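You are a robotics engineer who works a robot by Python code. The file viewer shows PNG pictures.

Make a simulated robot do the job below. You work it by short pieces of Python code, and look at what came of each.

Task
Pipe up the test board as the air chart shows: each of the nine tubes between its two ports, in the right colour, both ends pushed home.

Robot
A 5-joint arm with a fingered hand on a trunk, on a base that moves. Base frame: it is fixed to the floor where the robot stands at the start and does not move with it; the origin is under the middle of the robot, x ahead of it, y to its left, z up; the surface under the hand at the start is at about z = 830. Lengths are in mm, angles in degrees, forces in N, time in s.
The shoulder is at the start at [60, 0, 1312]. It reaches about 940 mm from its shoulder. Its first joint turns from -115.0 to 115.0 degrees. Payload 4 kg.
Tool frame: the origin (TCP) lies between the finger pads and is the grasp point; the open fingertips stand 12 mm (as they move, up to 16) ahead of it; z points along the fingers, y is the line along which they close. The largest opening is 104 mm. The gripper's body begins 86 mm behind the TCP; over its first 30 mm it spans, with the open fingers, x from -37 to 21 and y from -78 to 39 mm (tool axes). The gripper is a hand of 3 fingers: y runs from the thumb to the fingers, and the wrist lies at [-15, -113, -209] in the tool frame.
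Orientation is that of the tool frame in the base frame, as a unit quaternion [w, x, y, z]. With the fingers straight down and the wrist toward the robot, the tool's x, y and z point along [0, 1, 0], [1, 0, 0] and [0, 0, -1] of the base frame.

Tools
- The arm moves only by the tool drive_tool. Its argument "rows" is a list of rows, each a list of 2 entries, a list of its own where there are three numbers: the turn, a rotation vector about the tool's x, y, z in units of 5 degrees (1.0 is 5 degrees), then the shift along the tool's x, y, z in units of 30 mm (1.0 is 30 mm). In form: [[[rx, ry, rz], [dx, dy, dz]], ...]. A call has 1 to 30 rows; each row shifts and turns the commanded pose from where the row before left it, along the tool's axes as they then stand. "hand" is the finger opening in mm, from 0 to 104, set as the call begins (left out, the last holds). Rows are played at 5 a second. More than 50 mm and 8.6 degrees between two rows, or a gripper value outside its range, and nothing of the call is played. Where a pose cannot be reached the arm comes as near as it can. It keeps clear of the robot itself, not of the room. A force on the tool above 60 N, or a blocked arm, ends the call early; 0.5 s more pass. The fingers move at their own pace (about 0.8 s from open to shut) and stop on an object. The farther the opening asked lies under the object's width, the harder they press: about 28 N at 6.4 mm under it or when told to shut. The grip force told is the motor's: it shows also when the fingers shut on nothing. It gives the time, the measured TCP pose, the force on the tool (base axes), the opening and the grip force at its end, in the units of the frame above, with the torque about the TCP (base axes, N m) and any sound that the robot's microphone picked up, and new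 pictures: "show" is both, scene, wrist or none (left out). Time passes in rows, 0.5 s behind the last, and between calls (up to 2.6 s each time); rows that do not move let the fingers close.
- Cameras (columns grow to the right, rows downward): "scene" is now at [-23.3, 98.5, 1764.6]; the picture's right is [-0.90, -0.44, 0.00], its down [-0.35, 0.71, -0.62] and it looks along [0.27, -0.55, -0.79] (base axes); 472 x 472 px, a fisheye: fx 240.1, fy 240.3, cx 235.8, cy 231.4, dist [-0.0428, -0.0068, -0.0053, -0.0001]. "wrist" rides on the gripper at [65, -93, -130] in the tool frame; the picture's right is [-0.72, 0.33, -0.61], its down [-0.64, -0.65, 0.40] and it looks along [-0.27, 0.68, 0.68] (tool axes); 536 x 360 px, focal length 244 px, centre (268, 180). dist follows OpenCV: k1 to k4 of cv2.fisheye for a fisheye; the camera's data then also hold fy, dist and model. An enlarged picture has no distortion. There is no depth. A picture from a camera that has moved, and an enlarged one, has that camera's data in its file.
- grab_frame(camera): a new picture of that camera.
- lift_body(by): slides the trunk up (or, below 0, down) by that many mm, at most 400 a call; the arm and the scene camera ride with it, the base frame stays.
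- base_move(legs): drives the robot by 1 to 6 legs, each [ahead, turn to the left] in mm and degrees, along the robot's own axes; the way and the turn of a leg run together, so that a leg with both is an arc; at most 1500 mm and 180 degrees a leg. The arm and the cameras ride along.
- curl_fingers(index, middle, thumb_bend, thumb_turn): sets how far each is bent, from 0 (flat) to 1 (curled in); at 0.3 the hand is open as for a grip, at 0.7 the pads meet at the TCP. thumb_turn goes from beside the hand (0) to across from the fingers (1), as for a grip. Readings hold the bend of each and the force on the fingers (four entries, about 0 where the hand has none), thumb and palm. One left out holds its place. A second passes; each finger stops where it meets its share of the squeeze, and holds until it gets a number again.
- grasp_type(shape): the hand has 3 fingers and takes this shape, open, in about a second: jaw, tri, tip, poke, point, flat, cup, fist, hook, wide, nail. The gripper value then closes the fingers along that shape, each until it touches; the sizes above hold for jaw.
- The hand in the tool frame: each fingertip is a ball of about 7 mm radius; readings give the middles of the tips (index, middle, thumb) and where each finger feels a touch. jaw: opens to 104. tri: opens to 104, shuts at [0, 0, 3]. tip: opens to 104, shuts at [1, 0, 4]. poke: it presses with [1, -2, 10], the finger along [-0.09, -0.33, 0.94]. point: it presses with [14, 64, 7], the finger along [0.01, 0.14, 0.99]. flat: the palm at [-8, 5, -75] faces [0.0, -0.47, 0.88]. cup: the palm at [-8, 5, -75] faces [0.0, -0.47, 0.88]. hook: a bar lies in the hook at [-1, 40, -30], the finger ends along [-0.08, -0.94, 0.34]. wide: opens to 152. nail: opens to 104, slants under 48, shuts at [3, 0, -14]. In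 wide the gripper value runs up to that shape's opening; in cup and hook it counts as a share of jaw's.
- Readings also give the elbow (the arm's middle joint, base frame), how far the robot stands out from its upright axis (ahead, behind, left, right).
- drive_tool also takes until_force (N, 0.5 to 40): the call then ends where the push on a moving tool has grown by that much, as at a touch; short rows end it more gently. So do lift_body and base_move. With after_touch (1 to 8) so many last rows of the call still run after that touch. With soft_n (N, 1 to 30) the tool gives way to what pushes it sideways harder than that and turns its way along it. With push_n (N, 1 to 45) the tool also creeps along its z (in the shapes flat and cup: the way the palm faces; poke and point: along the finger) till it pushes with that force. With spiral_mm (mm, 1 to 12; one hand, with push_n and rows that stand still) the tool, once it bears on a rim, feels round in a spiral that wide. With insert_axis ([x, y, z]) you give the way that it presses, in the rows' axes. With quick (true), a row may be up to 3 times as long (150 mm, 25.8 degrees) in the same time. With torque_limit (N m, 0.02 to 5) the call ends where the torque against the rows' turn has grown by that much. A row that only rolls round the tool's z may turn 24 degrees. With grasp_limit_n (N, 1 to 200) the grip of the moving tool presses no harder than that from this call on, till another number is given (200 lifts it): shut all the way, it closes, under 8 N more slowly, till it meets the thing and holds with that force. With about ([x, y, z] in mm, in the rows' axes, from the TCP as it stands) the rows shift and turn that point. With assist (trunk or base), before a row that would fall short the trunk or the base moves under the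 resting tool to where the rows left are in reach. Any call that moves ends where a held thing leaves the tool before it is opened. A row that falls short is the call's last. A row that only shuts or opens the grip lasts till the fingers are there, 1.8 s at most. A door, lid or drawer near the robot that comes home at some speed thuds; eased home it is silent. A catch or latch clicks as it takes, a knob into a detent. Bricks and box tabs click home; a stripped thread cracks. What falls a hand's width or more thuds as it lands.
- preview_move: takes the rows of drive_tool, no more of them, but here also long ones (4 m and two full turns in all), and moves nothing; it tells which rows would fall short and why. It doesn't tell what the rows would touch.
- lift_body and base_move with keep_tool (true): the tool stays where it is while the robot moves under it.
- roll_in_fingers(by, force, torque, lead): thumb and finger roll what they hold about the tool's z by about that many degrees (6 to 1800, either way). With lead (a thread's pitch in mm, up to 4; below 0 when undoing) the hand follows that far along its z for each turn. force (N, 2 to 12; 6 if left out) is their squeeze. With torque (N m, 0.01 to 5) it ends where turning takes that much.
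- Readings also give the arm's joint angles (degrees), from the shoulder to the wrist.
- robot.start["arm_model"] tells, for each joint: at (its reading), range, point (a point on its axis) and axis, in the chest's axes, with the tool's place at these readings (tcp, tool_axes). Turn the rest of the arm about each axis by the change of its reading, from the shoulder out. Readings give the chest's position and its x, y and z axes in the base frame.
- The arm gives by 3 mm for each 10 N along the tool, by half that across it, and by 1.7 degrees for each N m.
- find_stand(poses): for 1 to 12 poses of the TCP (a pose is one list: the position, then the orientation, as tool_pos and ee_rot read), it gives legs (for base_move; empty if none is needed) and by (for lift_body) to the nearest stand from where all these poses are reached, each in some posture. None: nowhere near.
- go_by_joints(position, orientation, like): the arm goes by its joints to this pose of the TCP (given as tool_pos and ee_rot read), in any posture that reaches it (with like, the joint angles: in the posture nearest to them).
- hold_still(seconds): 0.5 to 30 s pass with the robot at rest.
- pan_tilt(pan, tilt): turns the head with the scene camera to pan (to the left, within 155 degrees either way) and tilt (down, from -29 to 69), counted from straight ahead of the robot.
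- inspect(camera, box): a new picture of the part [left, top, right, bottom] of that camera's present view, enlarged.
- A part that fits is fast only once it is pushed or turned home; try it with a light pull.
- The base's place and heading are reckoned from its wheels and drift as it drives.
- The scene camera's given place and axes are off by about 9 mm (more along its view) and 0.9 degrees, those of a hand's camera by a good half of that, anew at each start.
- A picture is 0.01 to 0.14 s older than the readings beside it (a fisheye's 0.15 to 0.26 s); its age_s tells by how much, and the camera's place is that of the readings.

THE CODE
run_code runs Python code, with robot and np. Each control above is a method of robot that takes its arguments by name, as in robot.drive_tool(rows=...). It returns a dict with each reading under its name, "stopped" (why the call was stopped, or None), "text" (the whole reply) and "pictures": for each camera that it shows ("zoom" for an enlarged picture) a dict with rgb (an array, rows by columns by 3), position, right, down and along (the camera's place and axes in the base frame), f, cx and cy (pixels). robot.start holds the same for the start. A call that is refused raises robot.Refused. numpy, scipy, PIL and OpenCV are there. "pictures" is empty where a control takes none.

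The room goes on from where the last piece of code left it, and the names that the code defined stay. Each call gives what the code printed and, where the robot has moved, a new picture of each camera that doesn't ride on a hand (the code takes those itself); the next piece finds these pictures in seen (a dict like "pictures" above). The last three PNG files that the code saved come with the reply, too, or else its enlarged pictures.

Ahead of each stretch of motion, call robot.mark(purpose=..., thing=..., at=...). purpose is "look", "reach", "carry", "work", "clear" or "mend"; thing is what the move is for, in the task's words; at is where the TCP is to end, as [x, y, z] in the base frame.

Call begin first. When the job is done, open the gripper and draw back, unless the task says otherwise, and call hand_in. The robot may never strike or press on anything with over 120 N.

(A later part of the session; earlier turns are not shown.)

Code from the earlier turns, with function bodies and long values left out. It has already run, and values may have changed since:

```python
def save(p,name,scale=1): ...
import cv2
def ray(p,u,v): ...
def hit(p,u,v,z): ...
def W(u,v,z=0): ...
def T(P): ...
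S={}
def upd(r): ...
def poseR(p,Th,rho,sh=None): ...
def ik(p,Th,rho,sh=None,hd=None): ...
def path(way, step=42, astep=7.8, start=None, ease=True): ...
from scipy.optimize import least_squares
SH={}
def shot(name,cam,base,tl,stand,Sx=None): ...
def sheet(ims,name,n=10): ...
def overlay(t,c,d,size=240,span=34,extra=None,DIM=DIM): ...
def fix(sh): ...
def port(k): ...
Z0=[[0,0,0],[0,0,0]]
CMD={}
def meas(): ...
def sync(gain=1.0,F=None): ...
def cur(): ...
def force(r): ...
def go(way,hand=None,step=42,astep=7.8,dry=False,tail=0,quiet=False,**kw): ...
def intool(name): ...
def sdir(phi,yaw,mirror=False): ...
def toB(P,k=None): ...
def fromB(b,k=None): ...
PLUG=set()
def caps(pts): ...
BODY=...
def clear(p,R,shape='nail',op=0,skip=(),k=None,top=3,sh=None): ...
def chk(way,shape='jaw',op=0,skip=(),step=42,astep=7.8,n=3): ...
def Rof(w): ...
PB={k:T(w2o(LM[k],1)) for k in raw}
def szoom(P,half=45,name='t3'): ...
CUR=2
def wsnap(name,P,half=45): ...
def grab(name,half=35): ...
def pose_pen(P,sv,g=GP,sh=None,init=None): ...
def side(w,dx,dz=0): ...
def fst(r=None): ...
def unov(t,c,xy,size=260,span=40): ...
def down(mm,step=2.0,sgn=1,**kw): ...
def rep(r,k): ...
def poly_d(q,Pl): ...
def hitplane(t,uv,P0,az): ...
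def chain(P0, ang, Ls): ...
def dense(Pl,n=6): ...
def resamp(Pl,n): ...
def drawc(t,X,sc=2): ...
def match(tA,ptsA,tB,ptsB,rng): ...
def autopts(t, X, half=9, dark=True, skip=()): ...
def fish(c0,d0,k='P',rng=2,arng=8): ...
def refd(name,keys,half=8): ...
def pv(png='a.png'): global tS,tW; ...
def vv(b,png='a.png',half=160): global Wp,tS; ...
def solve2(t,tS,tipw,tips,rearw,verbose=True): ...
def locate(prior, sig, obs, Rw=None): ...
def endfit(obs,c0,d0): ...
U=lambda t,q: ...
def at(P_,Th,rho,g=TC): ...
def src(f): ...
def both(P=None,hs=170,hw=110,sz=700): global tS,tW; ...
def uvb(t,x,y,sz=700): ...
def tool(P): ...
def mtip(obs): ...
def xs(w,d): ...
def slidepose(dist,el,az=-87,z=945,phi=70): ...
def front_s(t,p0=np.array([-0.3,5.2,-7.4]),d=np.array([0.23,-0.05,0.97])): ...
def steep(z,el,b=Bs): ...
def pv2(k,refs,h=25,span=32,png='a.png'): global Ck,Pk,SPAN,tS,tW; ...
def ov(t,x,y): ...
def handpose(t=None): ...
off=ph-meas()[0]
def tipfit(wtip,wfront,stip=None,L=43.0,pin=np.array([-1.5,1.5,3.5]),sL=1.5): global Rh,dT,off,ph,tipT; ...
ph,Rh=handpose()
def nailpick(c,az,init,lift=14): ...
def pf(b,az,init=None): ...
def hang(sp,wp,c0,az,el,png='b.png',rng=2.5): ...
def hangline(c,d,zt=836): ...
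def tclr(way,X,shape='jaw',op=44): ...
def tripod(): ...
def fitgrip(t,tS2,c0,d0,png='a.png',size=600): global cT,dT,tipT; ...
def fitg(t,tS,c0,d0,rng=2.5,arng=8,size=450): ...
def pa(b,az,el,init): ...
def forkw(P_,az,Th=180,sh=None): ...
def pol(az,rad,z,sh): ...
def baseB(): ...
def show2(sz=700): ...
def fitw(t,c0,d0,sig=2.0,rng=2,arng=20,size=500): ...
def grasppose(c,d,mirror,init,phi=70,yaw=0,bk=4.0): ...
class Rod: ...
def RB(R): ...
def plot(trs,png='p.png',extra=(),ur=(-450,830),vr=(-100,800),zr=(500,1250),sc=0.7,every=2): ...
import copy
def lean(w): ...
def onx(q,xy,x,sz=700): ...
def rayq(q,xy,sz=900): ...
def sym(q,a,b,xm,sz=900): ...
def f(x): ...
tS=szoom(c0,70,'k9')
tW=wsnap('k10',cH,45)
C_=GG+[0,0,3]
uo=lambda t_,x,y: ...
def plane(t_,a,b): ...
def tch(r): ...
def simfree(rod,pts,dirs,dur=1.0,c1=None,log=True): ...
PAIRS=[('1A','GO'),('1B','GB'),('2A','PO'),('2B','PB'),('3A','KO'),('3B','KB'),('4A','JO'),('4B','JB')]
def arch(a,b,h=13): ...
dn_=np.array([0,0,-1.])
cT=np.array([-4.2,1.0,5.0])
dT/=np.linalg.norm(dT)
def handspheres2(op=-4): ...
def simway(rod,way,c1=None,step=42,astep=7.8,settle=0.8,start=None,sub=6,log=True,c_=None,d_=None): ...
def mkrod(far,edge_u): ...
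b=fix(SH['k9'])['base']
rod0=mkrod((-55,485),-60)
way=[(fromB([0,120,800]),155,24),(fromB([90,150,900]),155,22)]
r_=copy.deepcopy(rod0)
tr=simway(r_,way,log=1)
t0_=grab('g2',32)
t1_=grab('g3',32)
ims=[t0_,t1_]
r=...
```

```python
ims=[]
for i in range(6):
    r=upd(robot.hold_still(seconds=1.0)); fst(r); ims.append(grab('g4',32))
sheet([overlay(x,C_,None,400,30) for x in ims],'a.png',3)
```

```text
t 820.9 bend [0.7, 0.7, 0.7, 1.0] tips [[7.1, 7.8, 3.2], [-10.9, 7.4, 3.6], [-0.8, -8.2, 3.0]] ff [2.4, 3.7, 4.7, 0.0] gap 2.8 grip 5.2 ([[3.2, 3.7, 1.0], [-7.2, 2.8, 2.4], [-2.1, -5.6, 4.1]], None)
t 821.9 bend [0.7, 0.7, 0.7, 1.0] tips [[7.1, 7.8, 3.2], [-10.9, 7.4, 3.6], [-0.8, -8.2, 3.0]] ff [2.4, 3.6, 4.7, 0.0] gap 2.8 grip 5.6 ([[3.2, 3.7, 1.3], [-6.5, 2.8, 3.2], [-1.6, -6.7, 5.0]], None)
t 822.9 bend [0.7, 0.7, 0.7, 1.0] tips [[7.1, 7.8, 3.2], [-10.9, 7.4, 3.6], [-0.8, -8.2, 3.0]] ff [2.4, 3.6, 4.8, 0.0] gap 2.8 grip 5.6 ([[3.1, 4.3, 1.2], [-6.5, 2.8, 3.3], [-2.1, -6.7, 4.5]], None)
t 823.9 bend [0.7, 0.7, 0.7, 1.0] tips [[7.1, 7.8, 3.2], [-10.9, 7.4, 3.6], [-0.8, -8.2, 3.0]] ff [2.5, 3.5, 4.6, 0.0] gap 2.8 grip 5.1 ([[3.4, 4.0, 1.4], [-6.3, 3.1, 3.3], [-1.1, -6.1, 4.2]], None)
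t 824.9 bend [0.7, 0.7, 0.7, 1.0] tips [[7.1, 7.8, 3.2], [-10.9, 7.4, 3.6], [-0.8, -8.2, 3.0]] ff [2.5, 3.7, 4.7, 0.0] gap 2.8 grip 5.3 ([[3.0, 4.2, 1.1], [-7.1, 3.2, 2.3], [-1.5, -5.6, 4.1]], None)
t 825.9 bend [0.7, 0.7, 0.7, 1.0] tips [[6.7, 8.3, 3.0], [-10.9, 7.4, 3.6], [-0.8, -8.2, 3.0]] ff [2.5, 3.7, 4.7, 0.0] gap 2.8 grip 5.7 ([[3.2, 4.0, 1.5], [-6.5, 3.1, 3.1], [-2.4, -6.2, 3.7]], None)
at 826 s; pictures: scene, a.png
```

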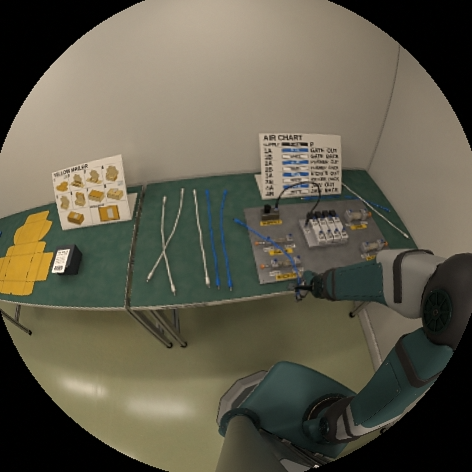

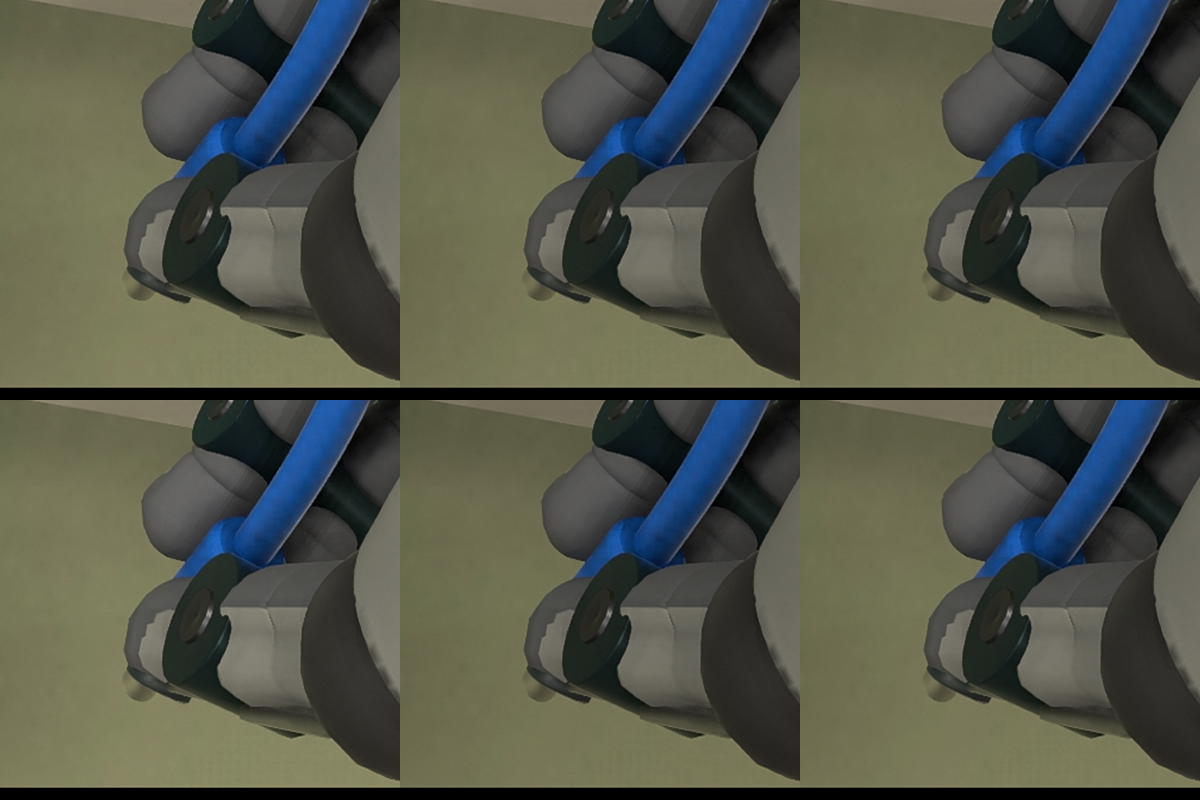

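```python
t=ims[-1]
# stem tip and rear face from the hand camera, axis through the touch triangle
def gripfit(t,C,size,span,rear,tip,ctr):
    def off(uv,P): d=ray(t,*unov(t,C,uv,size,span)); v=P-t['position']; return v-d*(v@d)
    def cd(x): d=np.r_[x[3:5],1]; return x[:3],d/np.linalg.norm(d)
    def f(x):
        c,d=cd(x); v=ctr-c; r=[(v-d*(v@d))/0.5,[(v@d)/4]]
        if rear is not None: r.append(off(rear,c-12.7*d)/0.6)
        if tip is not None: r.append(off(tip,c+25*d)/0.4)
        return np.concatenate(r)
    q=least_squares(f,np.r_[ctr,dT[:2]]); c,d=cd(q.x); print('c',c.round(1),'d',d.round(2),'tip',(c+26*d).round(1),'along %.1f cost %.1f'%((ctr-c)@d,q.cost)); return c,d
cT,dT=gripfit(t,C_,400,30,(243,153),(142,284),np.array([-1.9,-0.3,2.8])); tipT=cT+26*dT
sheet([overlay(t,cT,dT,600,34)],'a.png',1)
rod1=copy.deepcopy(r_)
wI=pose_pen(port('4A')+[0,0,20],dT,tipT,init=(135,30)); print(toB(wI[0]),np.round(wI[1:]),ik(*wI).round(),clear(wI[0],Rof(wI),'jaw',0))
way=[(fromB([130,200,1080]),145,22),(fromB([200,185,1235]),130,20),(fromB([350,170,1130]),118,25),(fromB([395,280,1010]),122,28),(fromB([378,400,980]),wI[1],wI[2]),wI]
chk(way); r_=copy.deepcopy(rod1); tr=simway(r_,way,log=2); plot(tr)
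```

```text
c [-2.3 -0.6  5.1] d [-0.29 -0.15  0.95] tip [-9.8 -4.5 29.7] along -2.4 cost 0.4
[367.54041004 466.41916427 952.40810623] [132.  23.] [-21.  52.  70.   9.  23.] [('thumb-4A', 40.5), ('thumb-3A', 44.0), ('middle-solen', 47.2)]
24 rows; least [(40.5, 'thumb-4A', 23), (51.8, 'middle-4A', 22), (63.7, 'thumb-4B', 21)] IK bad [9, 10, 11] q end [-21.  52.  70.   9.  23.]
2 [ 98. 172. 957.] [153.  22.] end [-75. 543. 837.] [110.   4.] pull(x,y) [21. 24.] []
4 [ 116.  192. 1033.] [148.  22.] end [-63. 518. 837.] [124.  -9.] pull(x,y) [30. 29.] []
6 [ 139.  202. 1110.] [143.  22.] end [-18. 469. 837.] [131. -33.] pull(x,y) [30. 31.] []
8 [ 163.  196. 1186.] [137.  21.] end [ 24. 424. 872.] [120. -51.] pull(x,y) [44. 25.] []
10 [ 215.  182. 1232.] [128.  20.] end [158. 257. 869.] [-22. -85.] pull(x,y) [44. 13.] []
12 [ 282.  168. 1192.] [122.  22.] end [130. 148. 832.] [140. -77.] pull(x,y) [ 20. -41.] []
14 [ 342.  167. 1138.] [118.  25.] end [239.  44. 780.] [-91. -78.] pull(x,y) [  9. -44.] [[15.0, -36.0, -34.0], [15.0, -41.0, -34.0]]
16 [ 378.  204. 1078.] [119.  27.] end [284. 165. 708.] [ 51. -87.] pull(x,y) [  9. -44.] [[14.0, -32.0, -33.0], [15.0, -37.0, -32.0]]
18 [ 393.  260. 1022.] [121.  28.] end [274. 194. 659.] [-149.  -86.] pull(x,y) [  8. -44.] [[14.0, -32.0, -33.0], [15.0, -37.0, -32.0]]
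20 [390. 334. 995.] [127.  26.] end [277. 176. 659.] [-107.  -82.] pull(x,y) [ 10. -44.] [[14.0, -32.0, -32.0], [14.0, -42.0, -32.0]]
22 [376. 412. 976.] [132.  23.] end [280. 148. 693.] [-100.  -71.] pull(x,y) [ 17. -55.] [[14.0, -33.0, -32.0], [14.0, -43.0, -32.0]]
24 [368. 466. 952.] [132.  23.] end [292. 151. 740.] [-87. -60.] pull(x,y) [  8. -33.] [[17.0, -34.0, -44.0], [17.0, -39.0, -45.0]]
26 [368. 466. 952.] [132.  23.] end [291. 144. 746.] [-87. -57.] pull(x,y) [ 10. -33.] [[17.0, -34.0, -44.0], [17.0, -44.0, -46.0]]
28 [368. 466. 952.] [132.  23.] end [290. 143. 747.] [-88. -56.] pull(x,y) [ 10. -33.] [[17.0, -34.0, -44.0], [17.0, -38.0, -46.0]]
at 826 s; pictures: a.png, p.png
```

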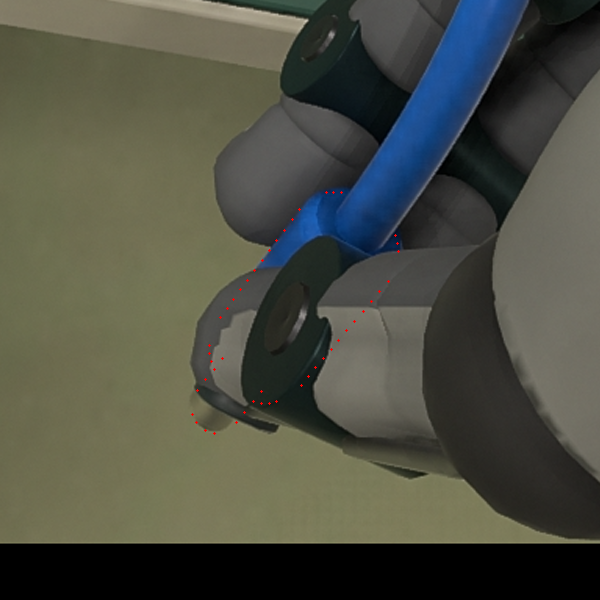

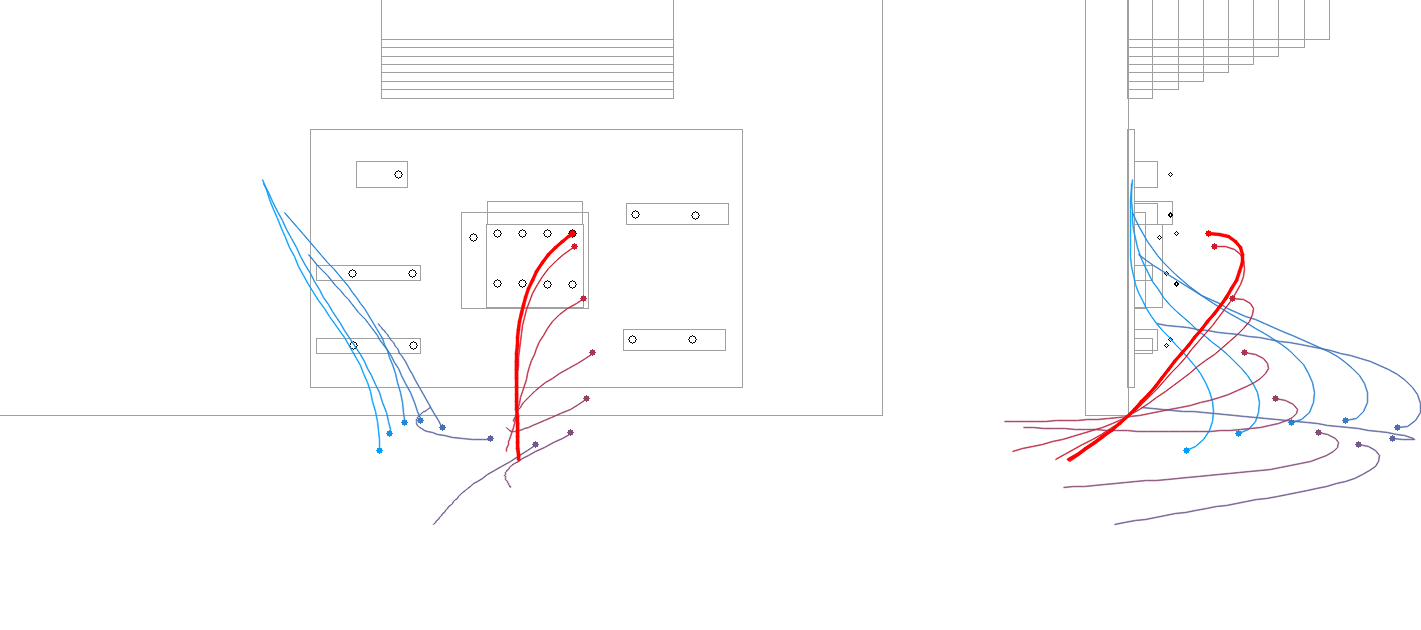

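```python
way1=[(fromB([70,220,1050]),147,22),(fromB([45,280,1185]),138,22)]
way2=[(fromB([80,285,1275]),133,22),(fromB([240,225,1255]),125,22),(fromB([385,175,1130]),118,25),(fromB([420,280,1010]),122,28),(fromB([385,400,980]),wI[1],wI[2]),wI]
chk(way1+way2); r_=copy.deepcopy(rod1); tr=simway(r_,way1,log=3); rod2=copy.deepcopy(r_); tr+=simway(r_,way2,start=way1[-1],log=2); plot(tr)
robot.mark(purpose='carry',thing='blue tube end to port 4A',at=[float(x) for x in wI[0]])
r=go(way1,step=40); fst(r); ims=[grab('g3',32)]
if not r['stopped']:
    r=upd(robot.hold_still(seconds=1.0)); fst(r); ims.append(grab('g4',32))
sheet([overlay(x,cT,dT,480,34) for x in ims],'a.png',2)
```

```text
29 rows; least [(40.5, 'thumb-4A', 28), (52.3, 'thumb-4A', 27), (64.0, 'thumb-4B', 26)] IK bad [] q end [-21.  52.  70.   9.  23.]
3 [ 79. 192. 990.] [150.  22.] end [-76. 543. 837.] [110.   4.] pull(x,y) [18. 27.] []
6 [  62.  241. 1096.] [144.  22.] end [-74. 541. 837.] [121. -31.] pull(x,y) [24. 33.] [[13.0, 14.0, -20.0]]
9 [  45.  280. 1185.] [138.  22.] end [-22. 449. 837.] [120. -74.] pull(x,y) [28. 34.] [[14.0, 14.0, -19.0]]
12 [  45.  280. 1185.] [138.  22.] end [-19. 445. 837.] [118. -75.] pull(x,y) [28. 33.] [[14.0, 14.0, -20.0]]
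13 [  45.  280. 1185.] [138.  22.] end [-19. 444. 837.] [119. -76.] pull(x,y) [28. 33.] [[14.0, 14.0, -20.0]]
2 [  58.  283. 1244.] [136.  22.] end [  5. 380. 876.] [-153.  -88.] pull(x,y) [34. 37.] []
4 [ 120.  275. 1273.] [130.  22.] end [ 23. 379. 919.] [102. -86.] pull(x,y) [42. 18.] []
6 [ 194.  244. 1264.] [127.  22.] end [ 62. 300. 908.] [122. -84.] pull(x,y) [45. -9.] []
8 [ 266.  214. 1245.] [124.  22.] end [141. 143. 883.] [173. -83.] pull(x,y) [ 14. -43.] [[14.0, -32.0, -32.0], [15.0, -37.0, -32.0]]
10 [ 326.  185. 1200.] [120.  23.] end [240.  89. 835.] [-70. -83.] pull(x,y) [  8. -44.] [[14.0, -32.0, -33.0], [15.0, -37.0, -32.0]]
12 [ 378.  173. 1140.] [118.  25.] end [253. 141. 773.] [141. -85.] pull(x,y) [  7. -44.] [[14.0, -32.0, -33.0], [15.0, -37.0, -32.0]]
14 [ 409.  207. 1076.] [119.  26.] end [303. 133. 710.] [-95. -85.] pull(x,y) [  9. -44.] [[14.0, -32.0, -33.0], [14.0, -36.0, -33.0]]
16 [ 420.  264. 1020.] [121.  28.] end [318. 201. 656.] [-95. -89.] pull(x,y) [  9. -43.] [[14.0, -31.0, -33.0], [15.0, -41.0, -32.0]]
18 [405. 337. 994.] [128.  25.] end [318. 169. 658.] [-91. -80.] pull(x,y) [ 11. -42.] [[14.0, -32.0, -33.0], [14.0, -42.0, -32.0]]
20 [382. 412. 976.] [132.  23.] end [313. 143. 677.] [-97. -73.] pull(x,y) [ 23. -63.] [[12.0, -24.0, -22.0], [12.0, -34.0, -22.0]]
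22 [368. 466. 952.] [132.  23.] end [325. 131. 726.] [-84. -58.] pull(x,y) [ 14. -49.] [[13.0, -29.0, -30.0], [13.0, -43.0, -32.0]]
24 [368. 466. 952.] [132.  23.] end [323. 131. 726.] [-86. -59.] pull(x,y) [ 17. -51.] [[14.0, -28.0, -30.0], [13.0, -43.0, -32.0]]
26 [368. 466. 952.] [132.  23.] end [323. 130. 727.] [-86. -58.] pull(x,y) [ 17. -51.] [[14.0, -28.0, -30.0], [13.0, -43.0, -32.0]]
t 828.2 uvz [  78.6  287.7 1185.7] Th 138.1 rho 22.3 off -0.09 F [-0.4 -0.1 -0.4] gap 3.0 grip 6.1 sh [  65. -232. 1111.] hd 40.3 q [-45.3  -0.9 108.4  30.6  22.3] None
  err [-0.6  0.7  1.4] 0.28 deg ff [2.7 4.1 0.  0.  5.  0. ] [[2.9, 4.3, 0.8], [-6.9, 3.1, 2.8], [-2.0, -6.3, 3.8]]
t 828.2 bend [0.7, 0.7, 0.7, 1.0] tips [[6.7, 8.3, 3.0], [-10.9, 7.4, 3.6], [-1.3, -9.9, 2.8]] ff [2.7, 4.1, 5.0, 0.0] gap 3.0 grip 6.1 ([[2.9, 4.3, 0.8], [-6.9, 3.1, 2.8], [-2.0, -6.3, 3.8]], None)
t 830.2 bend [0.7, 0.7, 0.7, 1.0] tips [[6.7, 8.3, 3.0], [-10.9, 7.4, 3.6], [-1.0, -8.5, 3.8]] ff [3.6, 4.4, 5.5, 0.0] gap 3.2 grip 7.1 ([[3.1, 4.3, 0.6], [-6.9, 3.8, 3.7], [-2.1, -6.0, 4.7]], None)
at 831 s; pictures: scene, p.png, a.png
```

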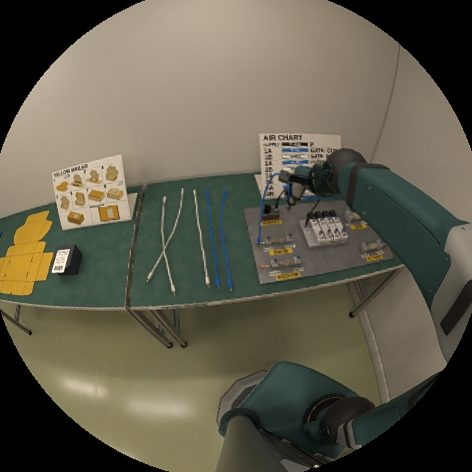

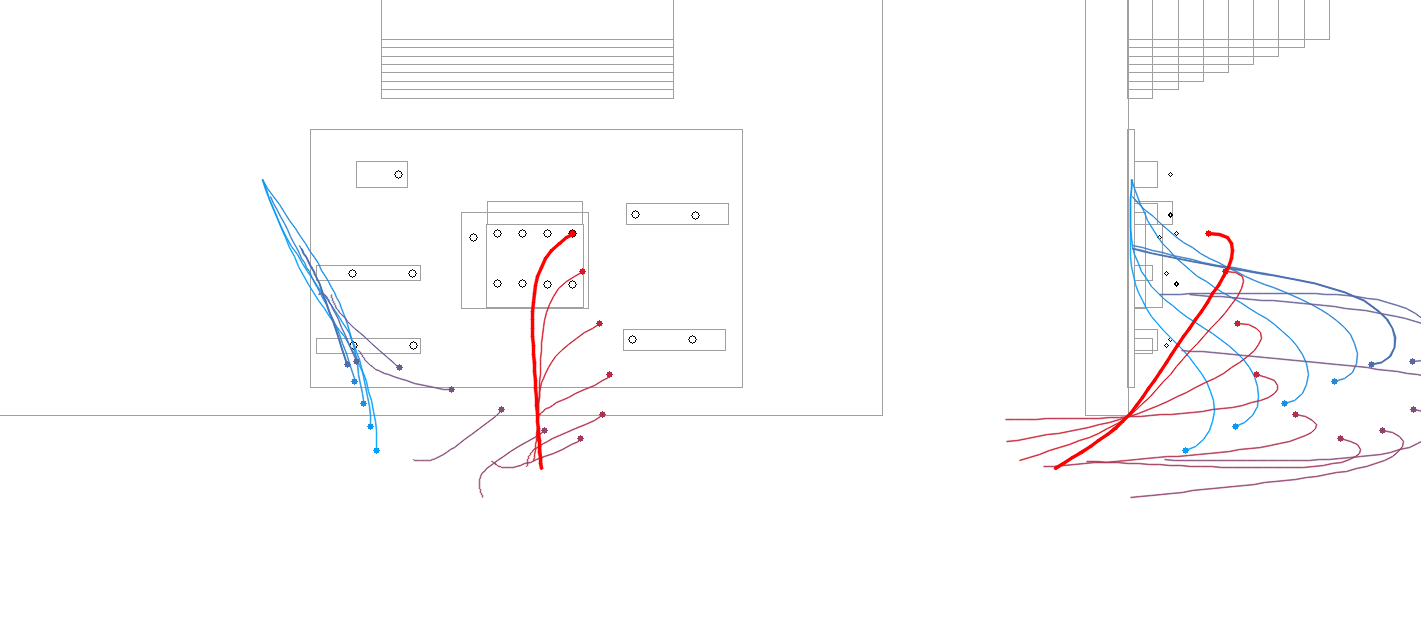

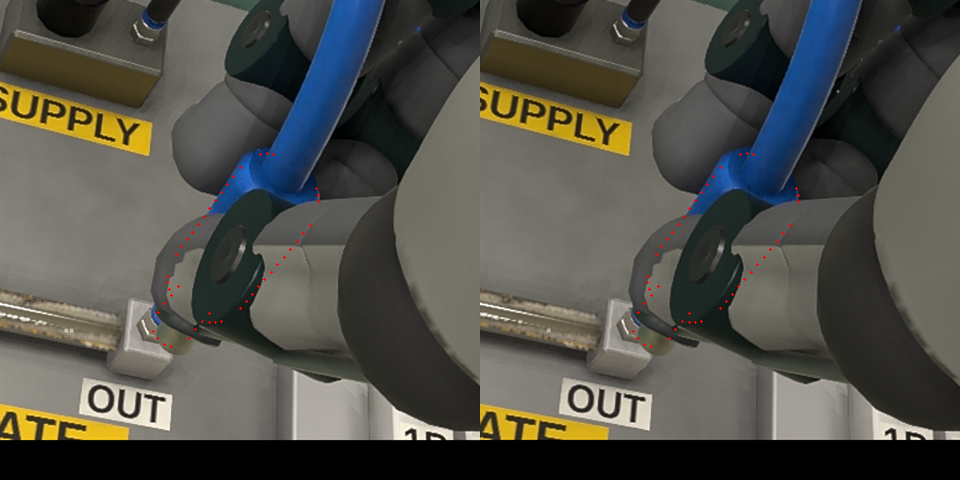

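```python
r=go(way2,step=38); fst(r)
pv2('4A',['3A','2A','4B','3B'],h=25,span=40)
```

```text
t 839.3 uvz [410.7 454.7 949.1] Th 132.0 rho 22.9 off -0.12 F [ 0.2 -0.4 -0.2] gap 4.8 grip 7.8 sh [  65. -232. 1111.] hd 40.3 q [-20.8  52.7  70.    9.3  22.8] None
  err [ 0.3 -0.1 -3. ] 0.20 deg ff [3.8 5.3 0.  0.  6.4 0. ] [[4.7, 4.8, 1.4], [-8.0, 4.3, 3.9], [-2.1, -4.4, 4.5]]
t 839.3 bend [0.69, 0.7, 0.7, 1.0] tips [[7.2, 8.4, 3.6], [-10.5, 8.1, 2.9], [0.8, -10.2, 3.9]] ff [3.8, 5.3, 6.4, 0.0] gap 4.8 grip 7.8 ([[4.7, 4.8, 1.4], [-8.0, 4.3, 3.9], [-2.1, -4.4, 4.5]], None)
p1 [[1.1, 2.5]]
p2 [[0.5, 0.6], [0.5, 0.5], [0.7, 0.7], [0.7, 0.6]]
at 839 s; pictures: scene, a.png
```

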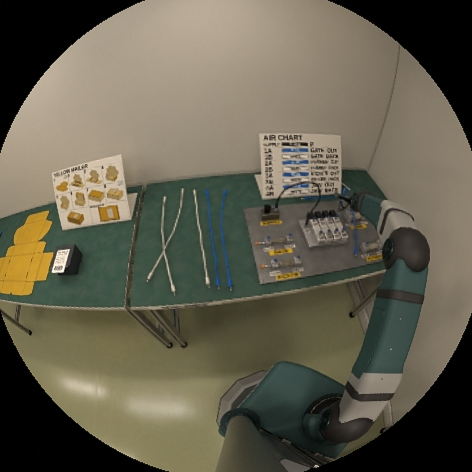

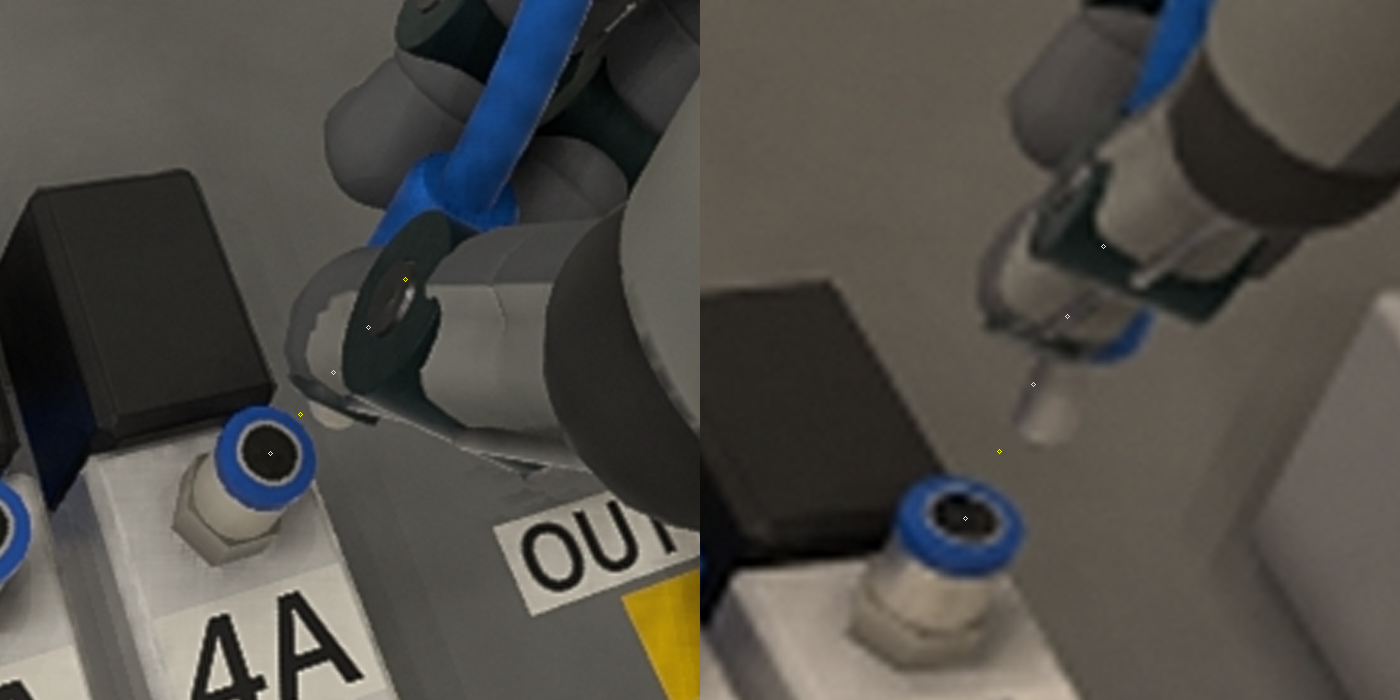

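```python
t1=szoom(fromB([430,380,900]),230,'k9'); w=robot.grab_frame(camera='wrist')['pictures']['wrist']
sheet([cv2.resize(np.asarray(t1['rgb']),(720,720),interpolation=cv2.INTER_CUBIC),cv2.resize(np.asarray(w['rgb'])[:,60:420],(720,720),interpolation=cv2.INTER_CUBIC)],'b.png',2)
```

```text
at 839 s; pictures: b.png
```

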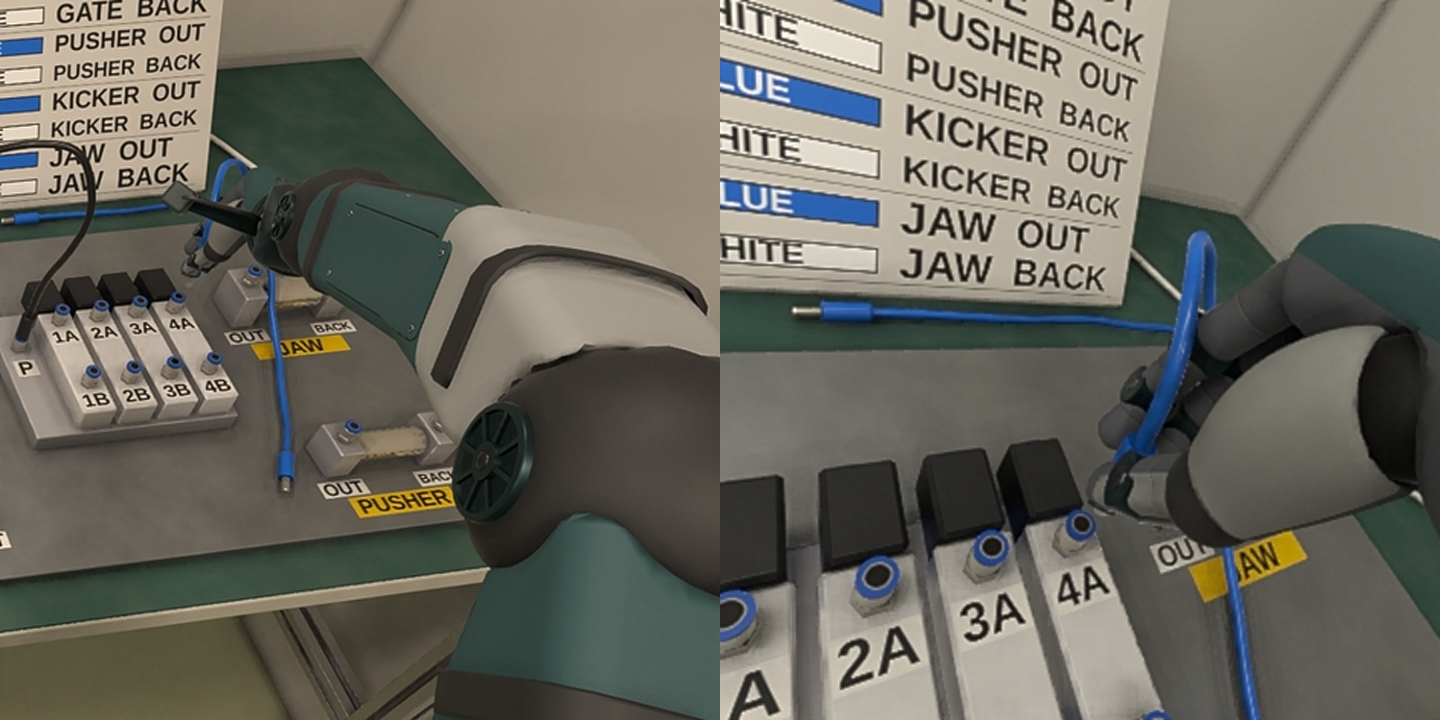

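```python
def aim(wtip=None,wrear=None,stip=None,sfront=None,ctr=None,wfront=None):
    global cT,dT,tipT,ph,Rh,off
    ph,Rh=handpose(); q=intool('p1'); ctr=CTR if ctr is None else ctr
    def offr(t,uv,X): d=ray(t,*uv); v=X-t['position']; return v-d*(v@d)
    def cd(x): d=np.r_[x[3:5],1]; return x[:3],d/np.linalg.norm(d)
    def f(x):
        c,d=cd(x); v=ctr-c; r=[(v-d*(v@d))/0.7,[(c-cT)@d/2.0],(d-dT)/0.3]
        if wtip is not None: r.append(offr(q,ov(tW,*wtip),c+26*d)/0.4)
        if wrear is not None: r.append(offr(q,ov(tW,*wrear),c-12.7*d)/0.7)
        if wfront is not None: r.append(offr(q,ov(tW,*wfront),c+12.7*d)/0.7)
        if stip is not None: r.append(offr(tS,ov(tS,*stip),ph+Rh@(c+26*d))/0.4)
        if sfront is not None: r.append(offr(tS,ov(tS,*sfront),ph+Rh@(c+12.7*d))/0.8)
        return np.concatenate(r)
    s=least_squares(f,np.r_[cT,dT[:2]/dT[2]]); cT,dT=cd(s.x); tipT=cT+26*dT; off=ph-meas()[0]
    print('cT',cT.round(1),'dT',dT.round(2),'tip-port',T(ph+Rh@tipT-Pk).round(1),'lean',T(Rh@dT).round(2),'off',T(off).round(1),'cost %.1f'%s.cost)
    sheet([overlay(x,ph+Rh@cT,Rh@dT,500,34) for x in (tW,tS)],'b.png',2)
def tctr(r):
    A=np.array(r['touch'],float); a,b,c=A; n=np.cross(b-a,c-a); M=np.array([b-a,c-a,n]); return np.linalg.solve(M,[(b@b-a@a)/2,(c@c-a@a)/2,n@a])
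CTR=tctr(r); print(CTR.round(1))
CTR=np.array([-1.7,0.8,3.3])
aim(wtip=(333,410),wrear=(470,192),stip=(1044,428),sfront=(1100,325))
```

```text
[-1.5  2.3  3.1]
cT [-2.9  0.5  5.1] dT [-0.35 -0.22  0.91] tip-port [ 0.4 -3.3 16.9] lean [-0.  -0.1 -1. ] off [-1.  -1.  -0.2] cost 3.8
at 839 s; pictures: b.png
```

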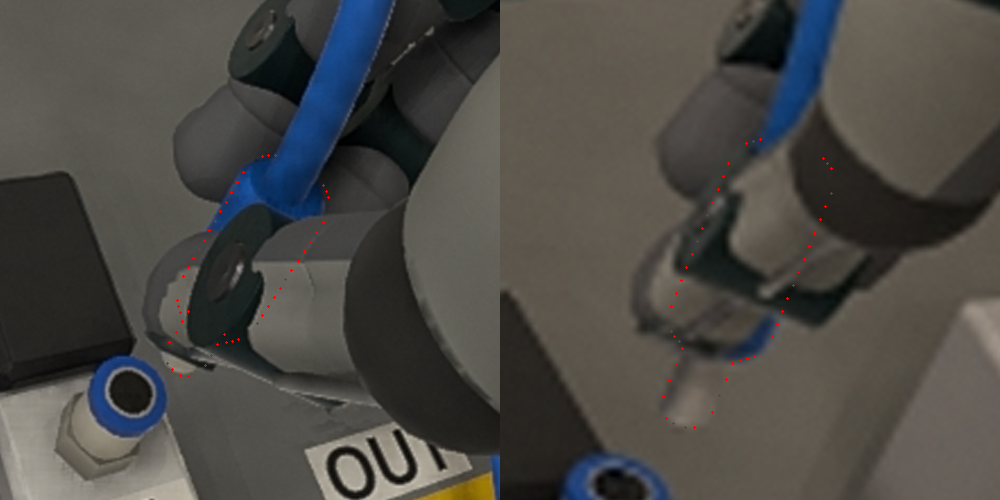

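```python
w=pose_pen(Pk-off+[0,0,3],dT,tipT,init=cur()[1:]); print(np.round(w[1:]),clear(w[0],Rof(w),'jaw',0,skip=('4A',)))
r=go([w],step=8,astep=3); fst(r)
pv2('4A',['3A','2A','4B','3B'],h=12,span=30)
```

```text
[127.  26.] [('thumb-3A', 27.9), ('middle-solen', 31.0), ('thumb-valves', 41.7)]
t 840.6 uvz [409.  454.8 935.7] Th 126.4 rho 26.1 off -0.16 F [-0.3 -0.4  0. ] gap 4.8 grip 7.8 sh [  65. -232. 1111.] hd 40.3 q [-20.7  52.6  75.9  -2.1  26. ] None
  err [-0.5 -0.5  0.5] 0.33 deg ff [3.6 5.4 0.  0.1 6.4 0. ] [[4.2, 5.8, 1.8], [-8.0, 4.1, 4.3], [-1.7, -5.2, 3.9]]
t 840.6 bend [0.69, 0.7, 0.7, 1.0] tips [[7.2, 8.4, 3.6], [-10.5, 8.1, 2.9], [0.8, -10.2, 3.9]] ff [3.6, 5.4, 6.4, 0.0] gap 4.8 grip 7.8 ([[4.2, 5.8, 1.8], [-8.0, 4.1, 4.3], [-1.7, -5.2, 3.9]], None)
p1 [[1.6, 1.5]]
p2 [[0.2, 0.7], [0.3, 0.6], [0.4, 0.8], [0.4, 0.7]]
at 841 s; pictures: scene, a.png
```

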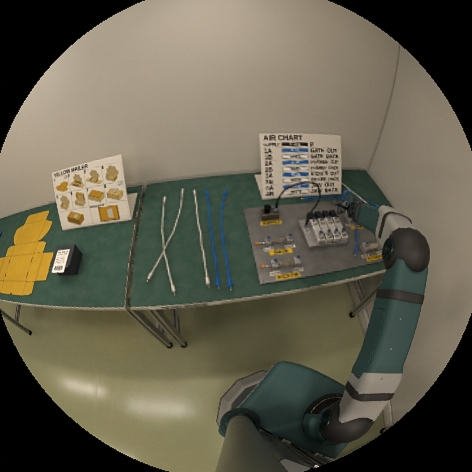

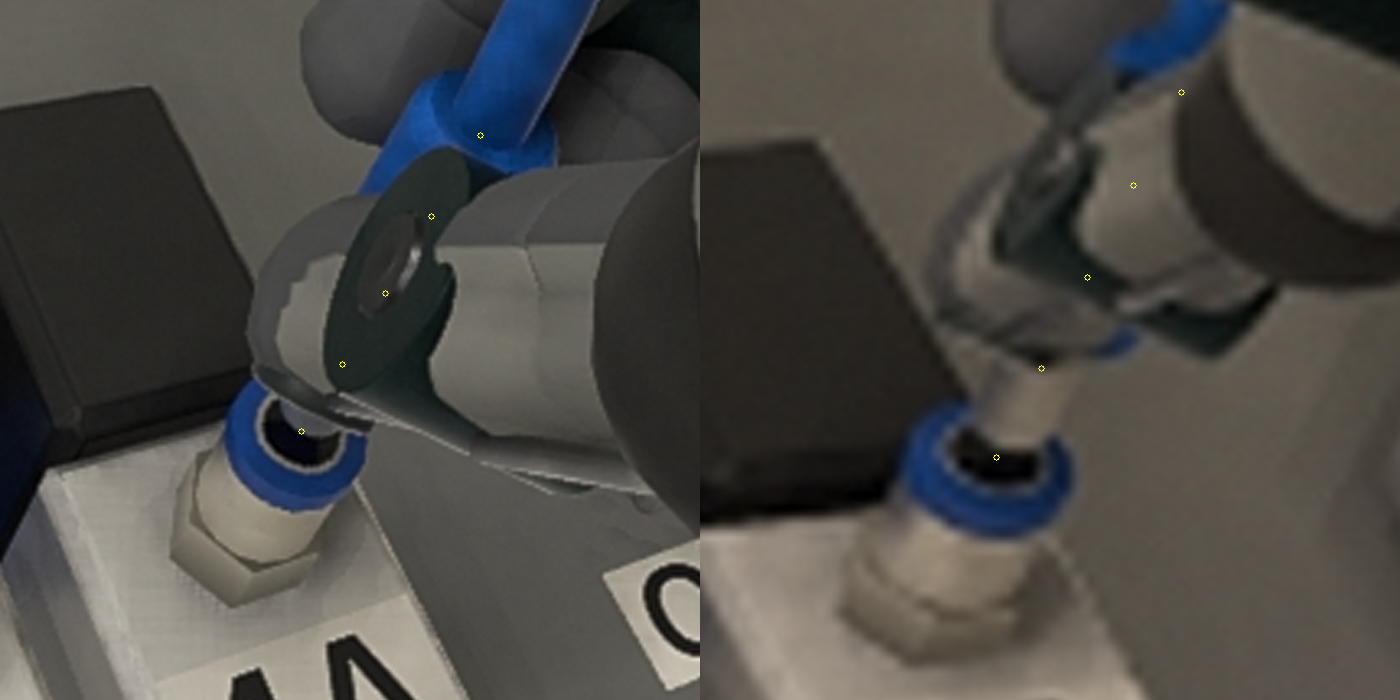

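```python
def dep(): p,R=meas(); return T(p+off+R@tipT-Pk).round(1)
def axd(): return [float(x) for x in CMD['R'].T@[0,0,-1]]
robot.mark(purpose='work',thing='blue tube into 4A',at=[float(x) for x in S['p']-[0,0,16]])
r=down(12,2,until_force=4); print(dep(),T(force(r)).round(1),r['stopped']); fst(r)
r=upd(robot.drive_tool(rows=[Z0]*5,push_n=9,insert_axis=axd())); sync(1,force(r)); print(dep(),T(force(r)).round(1),r['stopped'],[l for l in r['text'].split('\n') if 'heard' in l]); fst(r)
pv2('4A',['3A','2A','4B','3B'],h=12,span=30)
```

```text
[ 0.8 -0.7 -4.2] [-1.3 -0.2  0.1] stopped in row 6: the force on the tool changed by as much as was asked; the commanded pose now lies on the row's line, as far along as the tool got
t 842.6 bend [0.69, 0.7, 0.7, 1.0] tips [[7.2, 8.4, 3.6], [-10.5, 8.1, 2.9], [0.8, -10.2, 3.9]] ff [3.8, 4.8, 6.7, 0.0] gap 4.9 grip 7.7 ([[3.7, 6.1, 2.3], [-8.2, 4.0, 3.7], [-1.8, -4.5, 3.2]], "stopped in row 6: the force on the tool changed by as much as was asked; the commanded pose now lies on the row's line, as far along as the tool got")
[ 0.4 -0.8 -9. ] [-0.4 -0.3  4.3] None []
t 843.9 bend [0.69, 0.7, 0.7, 1.0] tips [[7.2, 8.4, 3.6], [-10.5, 8.1, 2.9], [0.8, -10.2, 3.9]] ff [3.9, 5.3, 7.1, 0.1] gap 4.8 grip 8.0 ([[4.6, 5.3, 2.3], [-7.5, 4.0, 4.4], [-2.4, -4.6, 4.6]], None)
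p1 [[0.5, 1.6]]
p2 [[0.2, 0.7], [0.2, 0.6], [0.4, 0.8], [0.3, 0.6]]
at 844 s; pictures: scene, a.png
```

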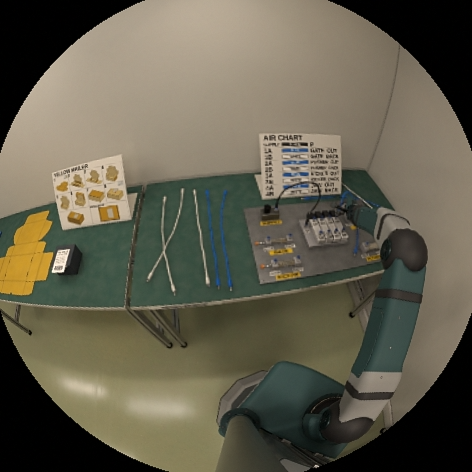

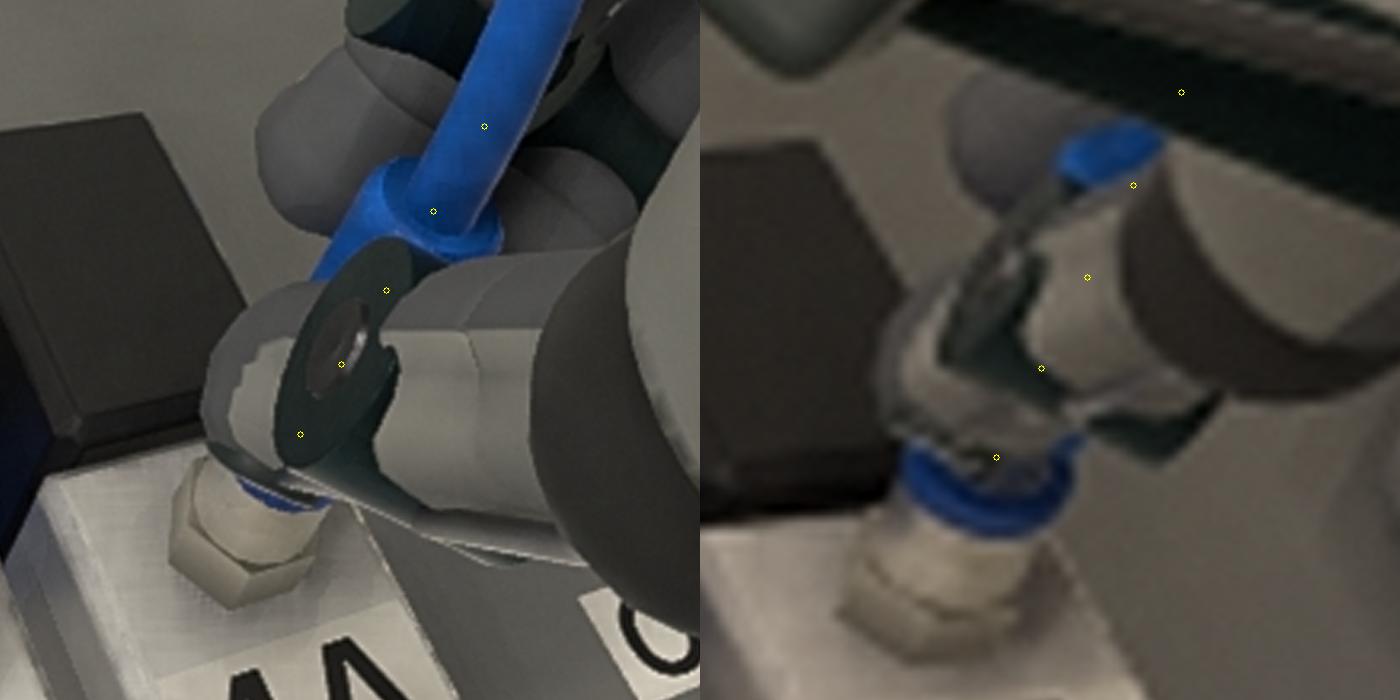

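```python
gP=np.array([3,0,3.])
def heard(r): return [l for l in r['text'].split('\n') if 'heard' in l]
def pushhome(k,hs,mirror=False,F=26,yaw=4):
    w=pose_pen(Pk-off+[0,0,hs+8],sdir(72,yaw,mirror),gP,init=cur()[1:]); print(np.round(w[1:]),clear(w[0],Rof(w),'jaw',20,skip=(k,)))
    r=go([w],hand=26,step=6,astep=5,quiet=True)
    r=upd(robot.drive_tool(rows=[Z0]*3,hand=0)); fst(r); z0=S['p'][2]
    r=upd(robot.drive_tool(rows=[Z0]*10,push_n=F,insert_axis=axd())); sync(1,np.array(r['wrist_force'])); fst(r)
    print('dz %.1f'%(S['p'][2]-z0),'F',T(np.array(r['wrist_force'])).round(1),heard(r),r['stopped']); return r
r=pushhome('4A',30)
pv2('4A',['3A','2A','4B','3B'],h=15,span=30)
```

```text
[143.  31.] [('middle-solen', 34.0), ('thumb-3A', 36.7), ('middle-valves', 46.5)]
t 846.9 bend [0.67, 0.72, 0.7, 1.0] tips [[5.9, 8.0, 5.5], [-11.4, -1.2, 3.0], [1.7, -7.8, 4.2]] ff [1.3, 0.1, 1.4, 0.1] gap 0.0 grip 5.6 ([[2.6, 5.6, 9.6], None, [-2.6, -4.4, 6.6]], None)
t 849.1 bend [0.67, 0.72, 0.7, 1.0] tips [[5.9, 6.4, 5.0], [-10.6, -2.3, 3.1], [1.0, -8.3, 3.7]] ff [9.9, 0.0, 10.0, 0.1] gap 0.0 grip 5.1 ([[4.1, 5.0, 7.7], None, [-0.5, -4.3, 7.4]], None)
dz -8.0 F [-0.1 -1.5 25.2] ['heard: snap'] None
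p1 [[0.8, 1.7]]
p2 [[0.2, 0.7], [0.2, 0.7], [0.3, 0.9], [0.3, 0.8]]
at 849 s; pictures: scene, a.png
```

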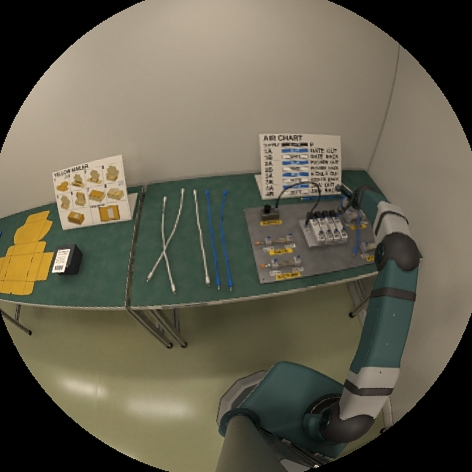

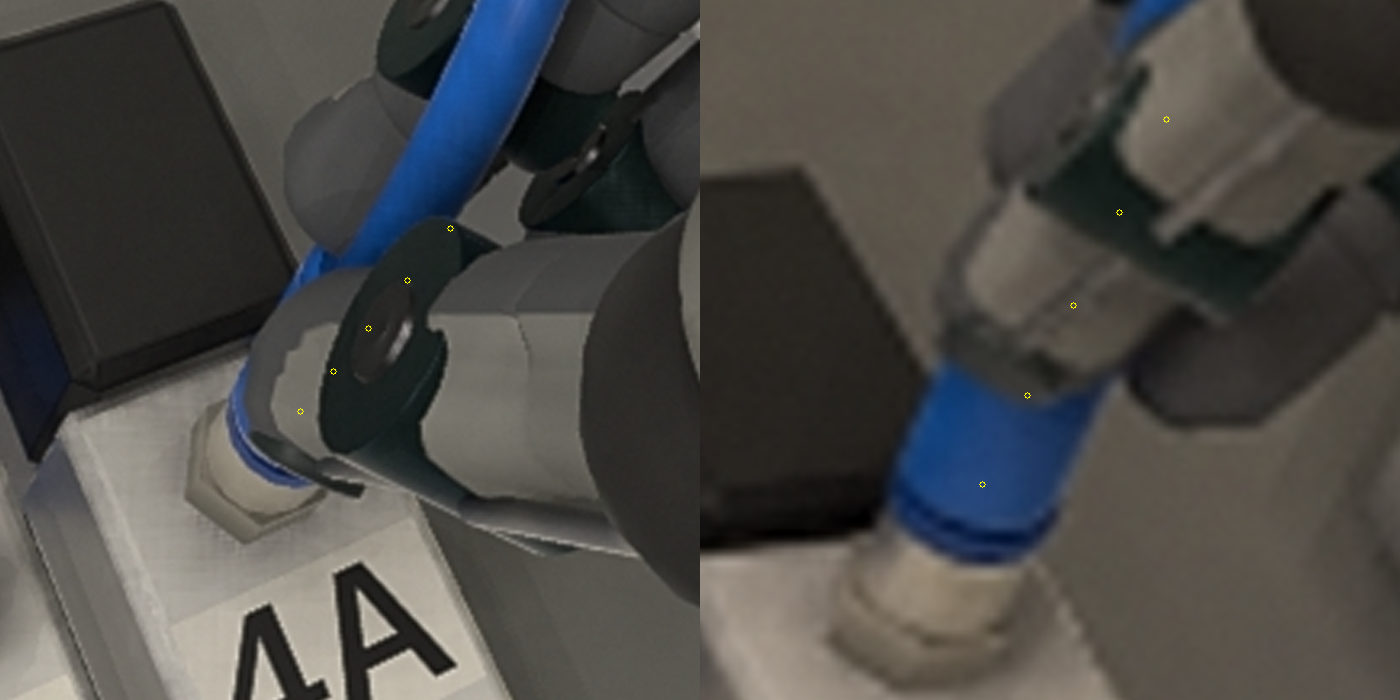

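```python
PLUG.add('4A'); z0=S['p'][2]
r=down(-13,4.5,tail=1); print('dz %.1f'%(S['p'][2]-z0),T(np.array(r['wrist_force'])).round(1)); 
if r['wrist_force'][2]>-3:
    r=down(-9,3,tail=1); print('dz %.1f'%(S['p'][2]-z0),T(np.array(r['wrist_force'])).round(1))
fst(r); t_=szoom(Pk+[0,0,15],35,'k9'); save(t_,'b.png',1)
```

```text
dz 1.6 [ 0.3 -0.2  7.4]
dz 5.3 [-0.2 -2.3 -2.3]
t 852.2 bend [0.67, 0.73, 0.7, 1.0] tips [[5.9, 6.4, 5.0], [-10.6, -2.7, 3.1], [1.2, -6.5, 4.4]] ff [0.1, 0.0, 0.0, 0.1] gap 0.0 grip 16.8 ('', None)
at 853 s; pictures: scene, b.png
```

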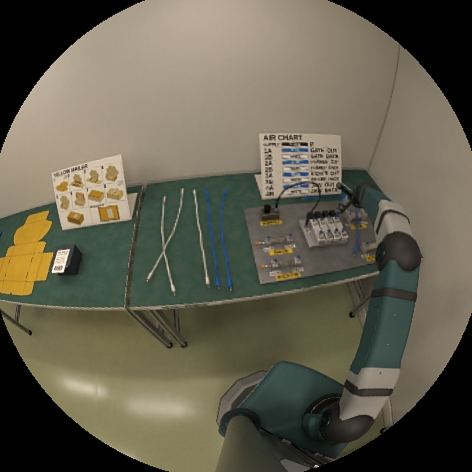

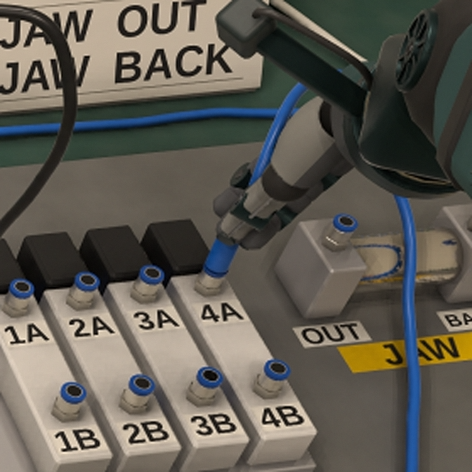

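```python
r=down(-5,2.5,tail=1); print('dz %.1f'%(S['p'][2]-z0),T(np.array(r['wrist_force'])).round(1)); t_=wsnap('p1',Pk+[0,0,15],30)
robot.mark(purpose='clear',thing='blue tube at 4A',at=[float(x) for x in fromB([420,300,1050])])
r=upd(robot.drive_tool(rows=[Z0]*2,hand=40)); sync()
w0=cur(); way=[(side(w0,24)[0]+[0,0,8],w0[1],w0[2]),(side(w0,38)[0]+W(-5,-25,25),w0[1],w0[2]),(fromB([400,370,1010]),145,20),(fromB([430,250,1030]),150,5)]
chk(way,'jaw',40)
r=go(way,step=28,astep=5)
t1=szoom(fromB([420,400,900]),230,'k9'); sheet([cv2.resize(np.asarray(x['rgb']),(720,720),interpolation=cv2.INTER_CUBIC) for x in (t1,t_)],'b.png',2)
```

```text
dz 8.4 [-1.7 -2.1 -4.8]
8 rows; least [(22.3, 'index-4A', 0), (37.6, 'index-4A', 1), (56.3, 'index-4At', 2)] IK bad [] q end [-8. 29. 90. 31.  5.]
t 859.7 uvz [ 461.5  236.  1035.2] Th 150.0 rho 4.7 off 0.01 F [ 0.1 -0.5 -0.2] gap 40.0 grip 0.0 sh [  64. -233. 1110.] hd 40.3 q [-7.6 28.5 89.7 31.7  4.7] None
  err [0.4 0.4 5.1] 0.30 deg ff [0. 0. 0. 0. 0. 0.]
at 860 s; pictures: scene, b.png
```

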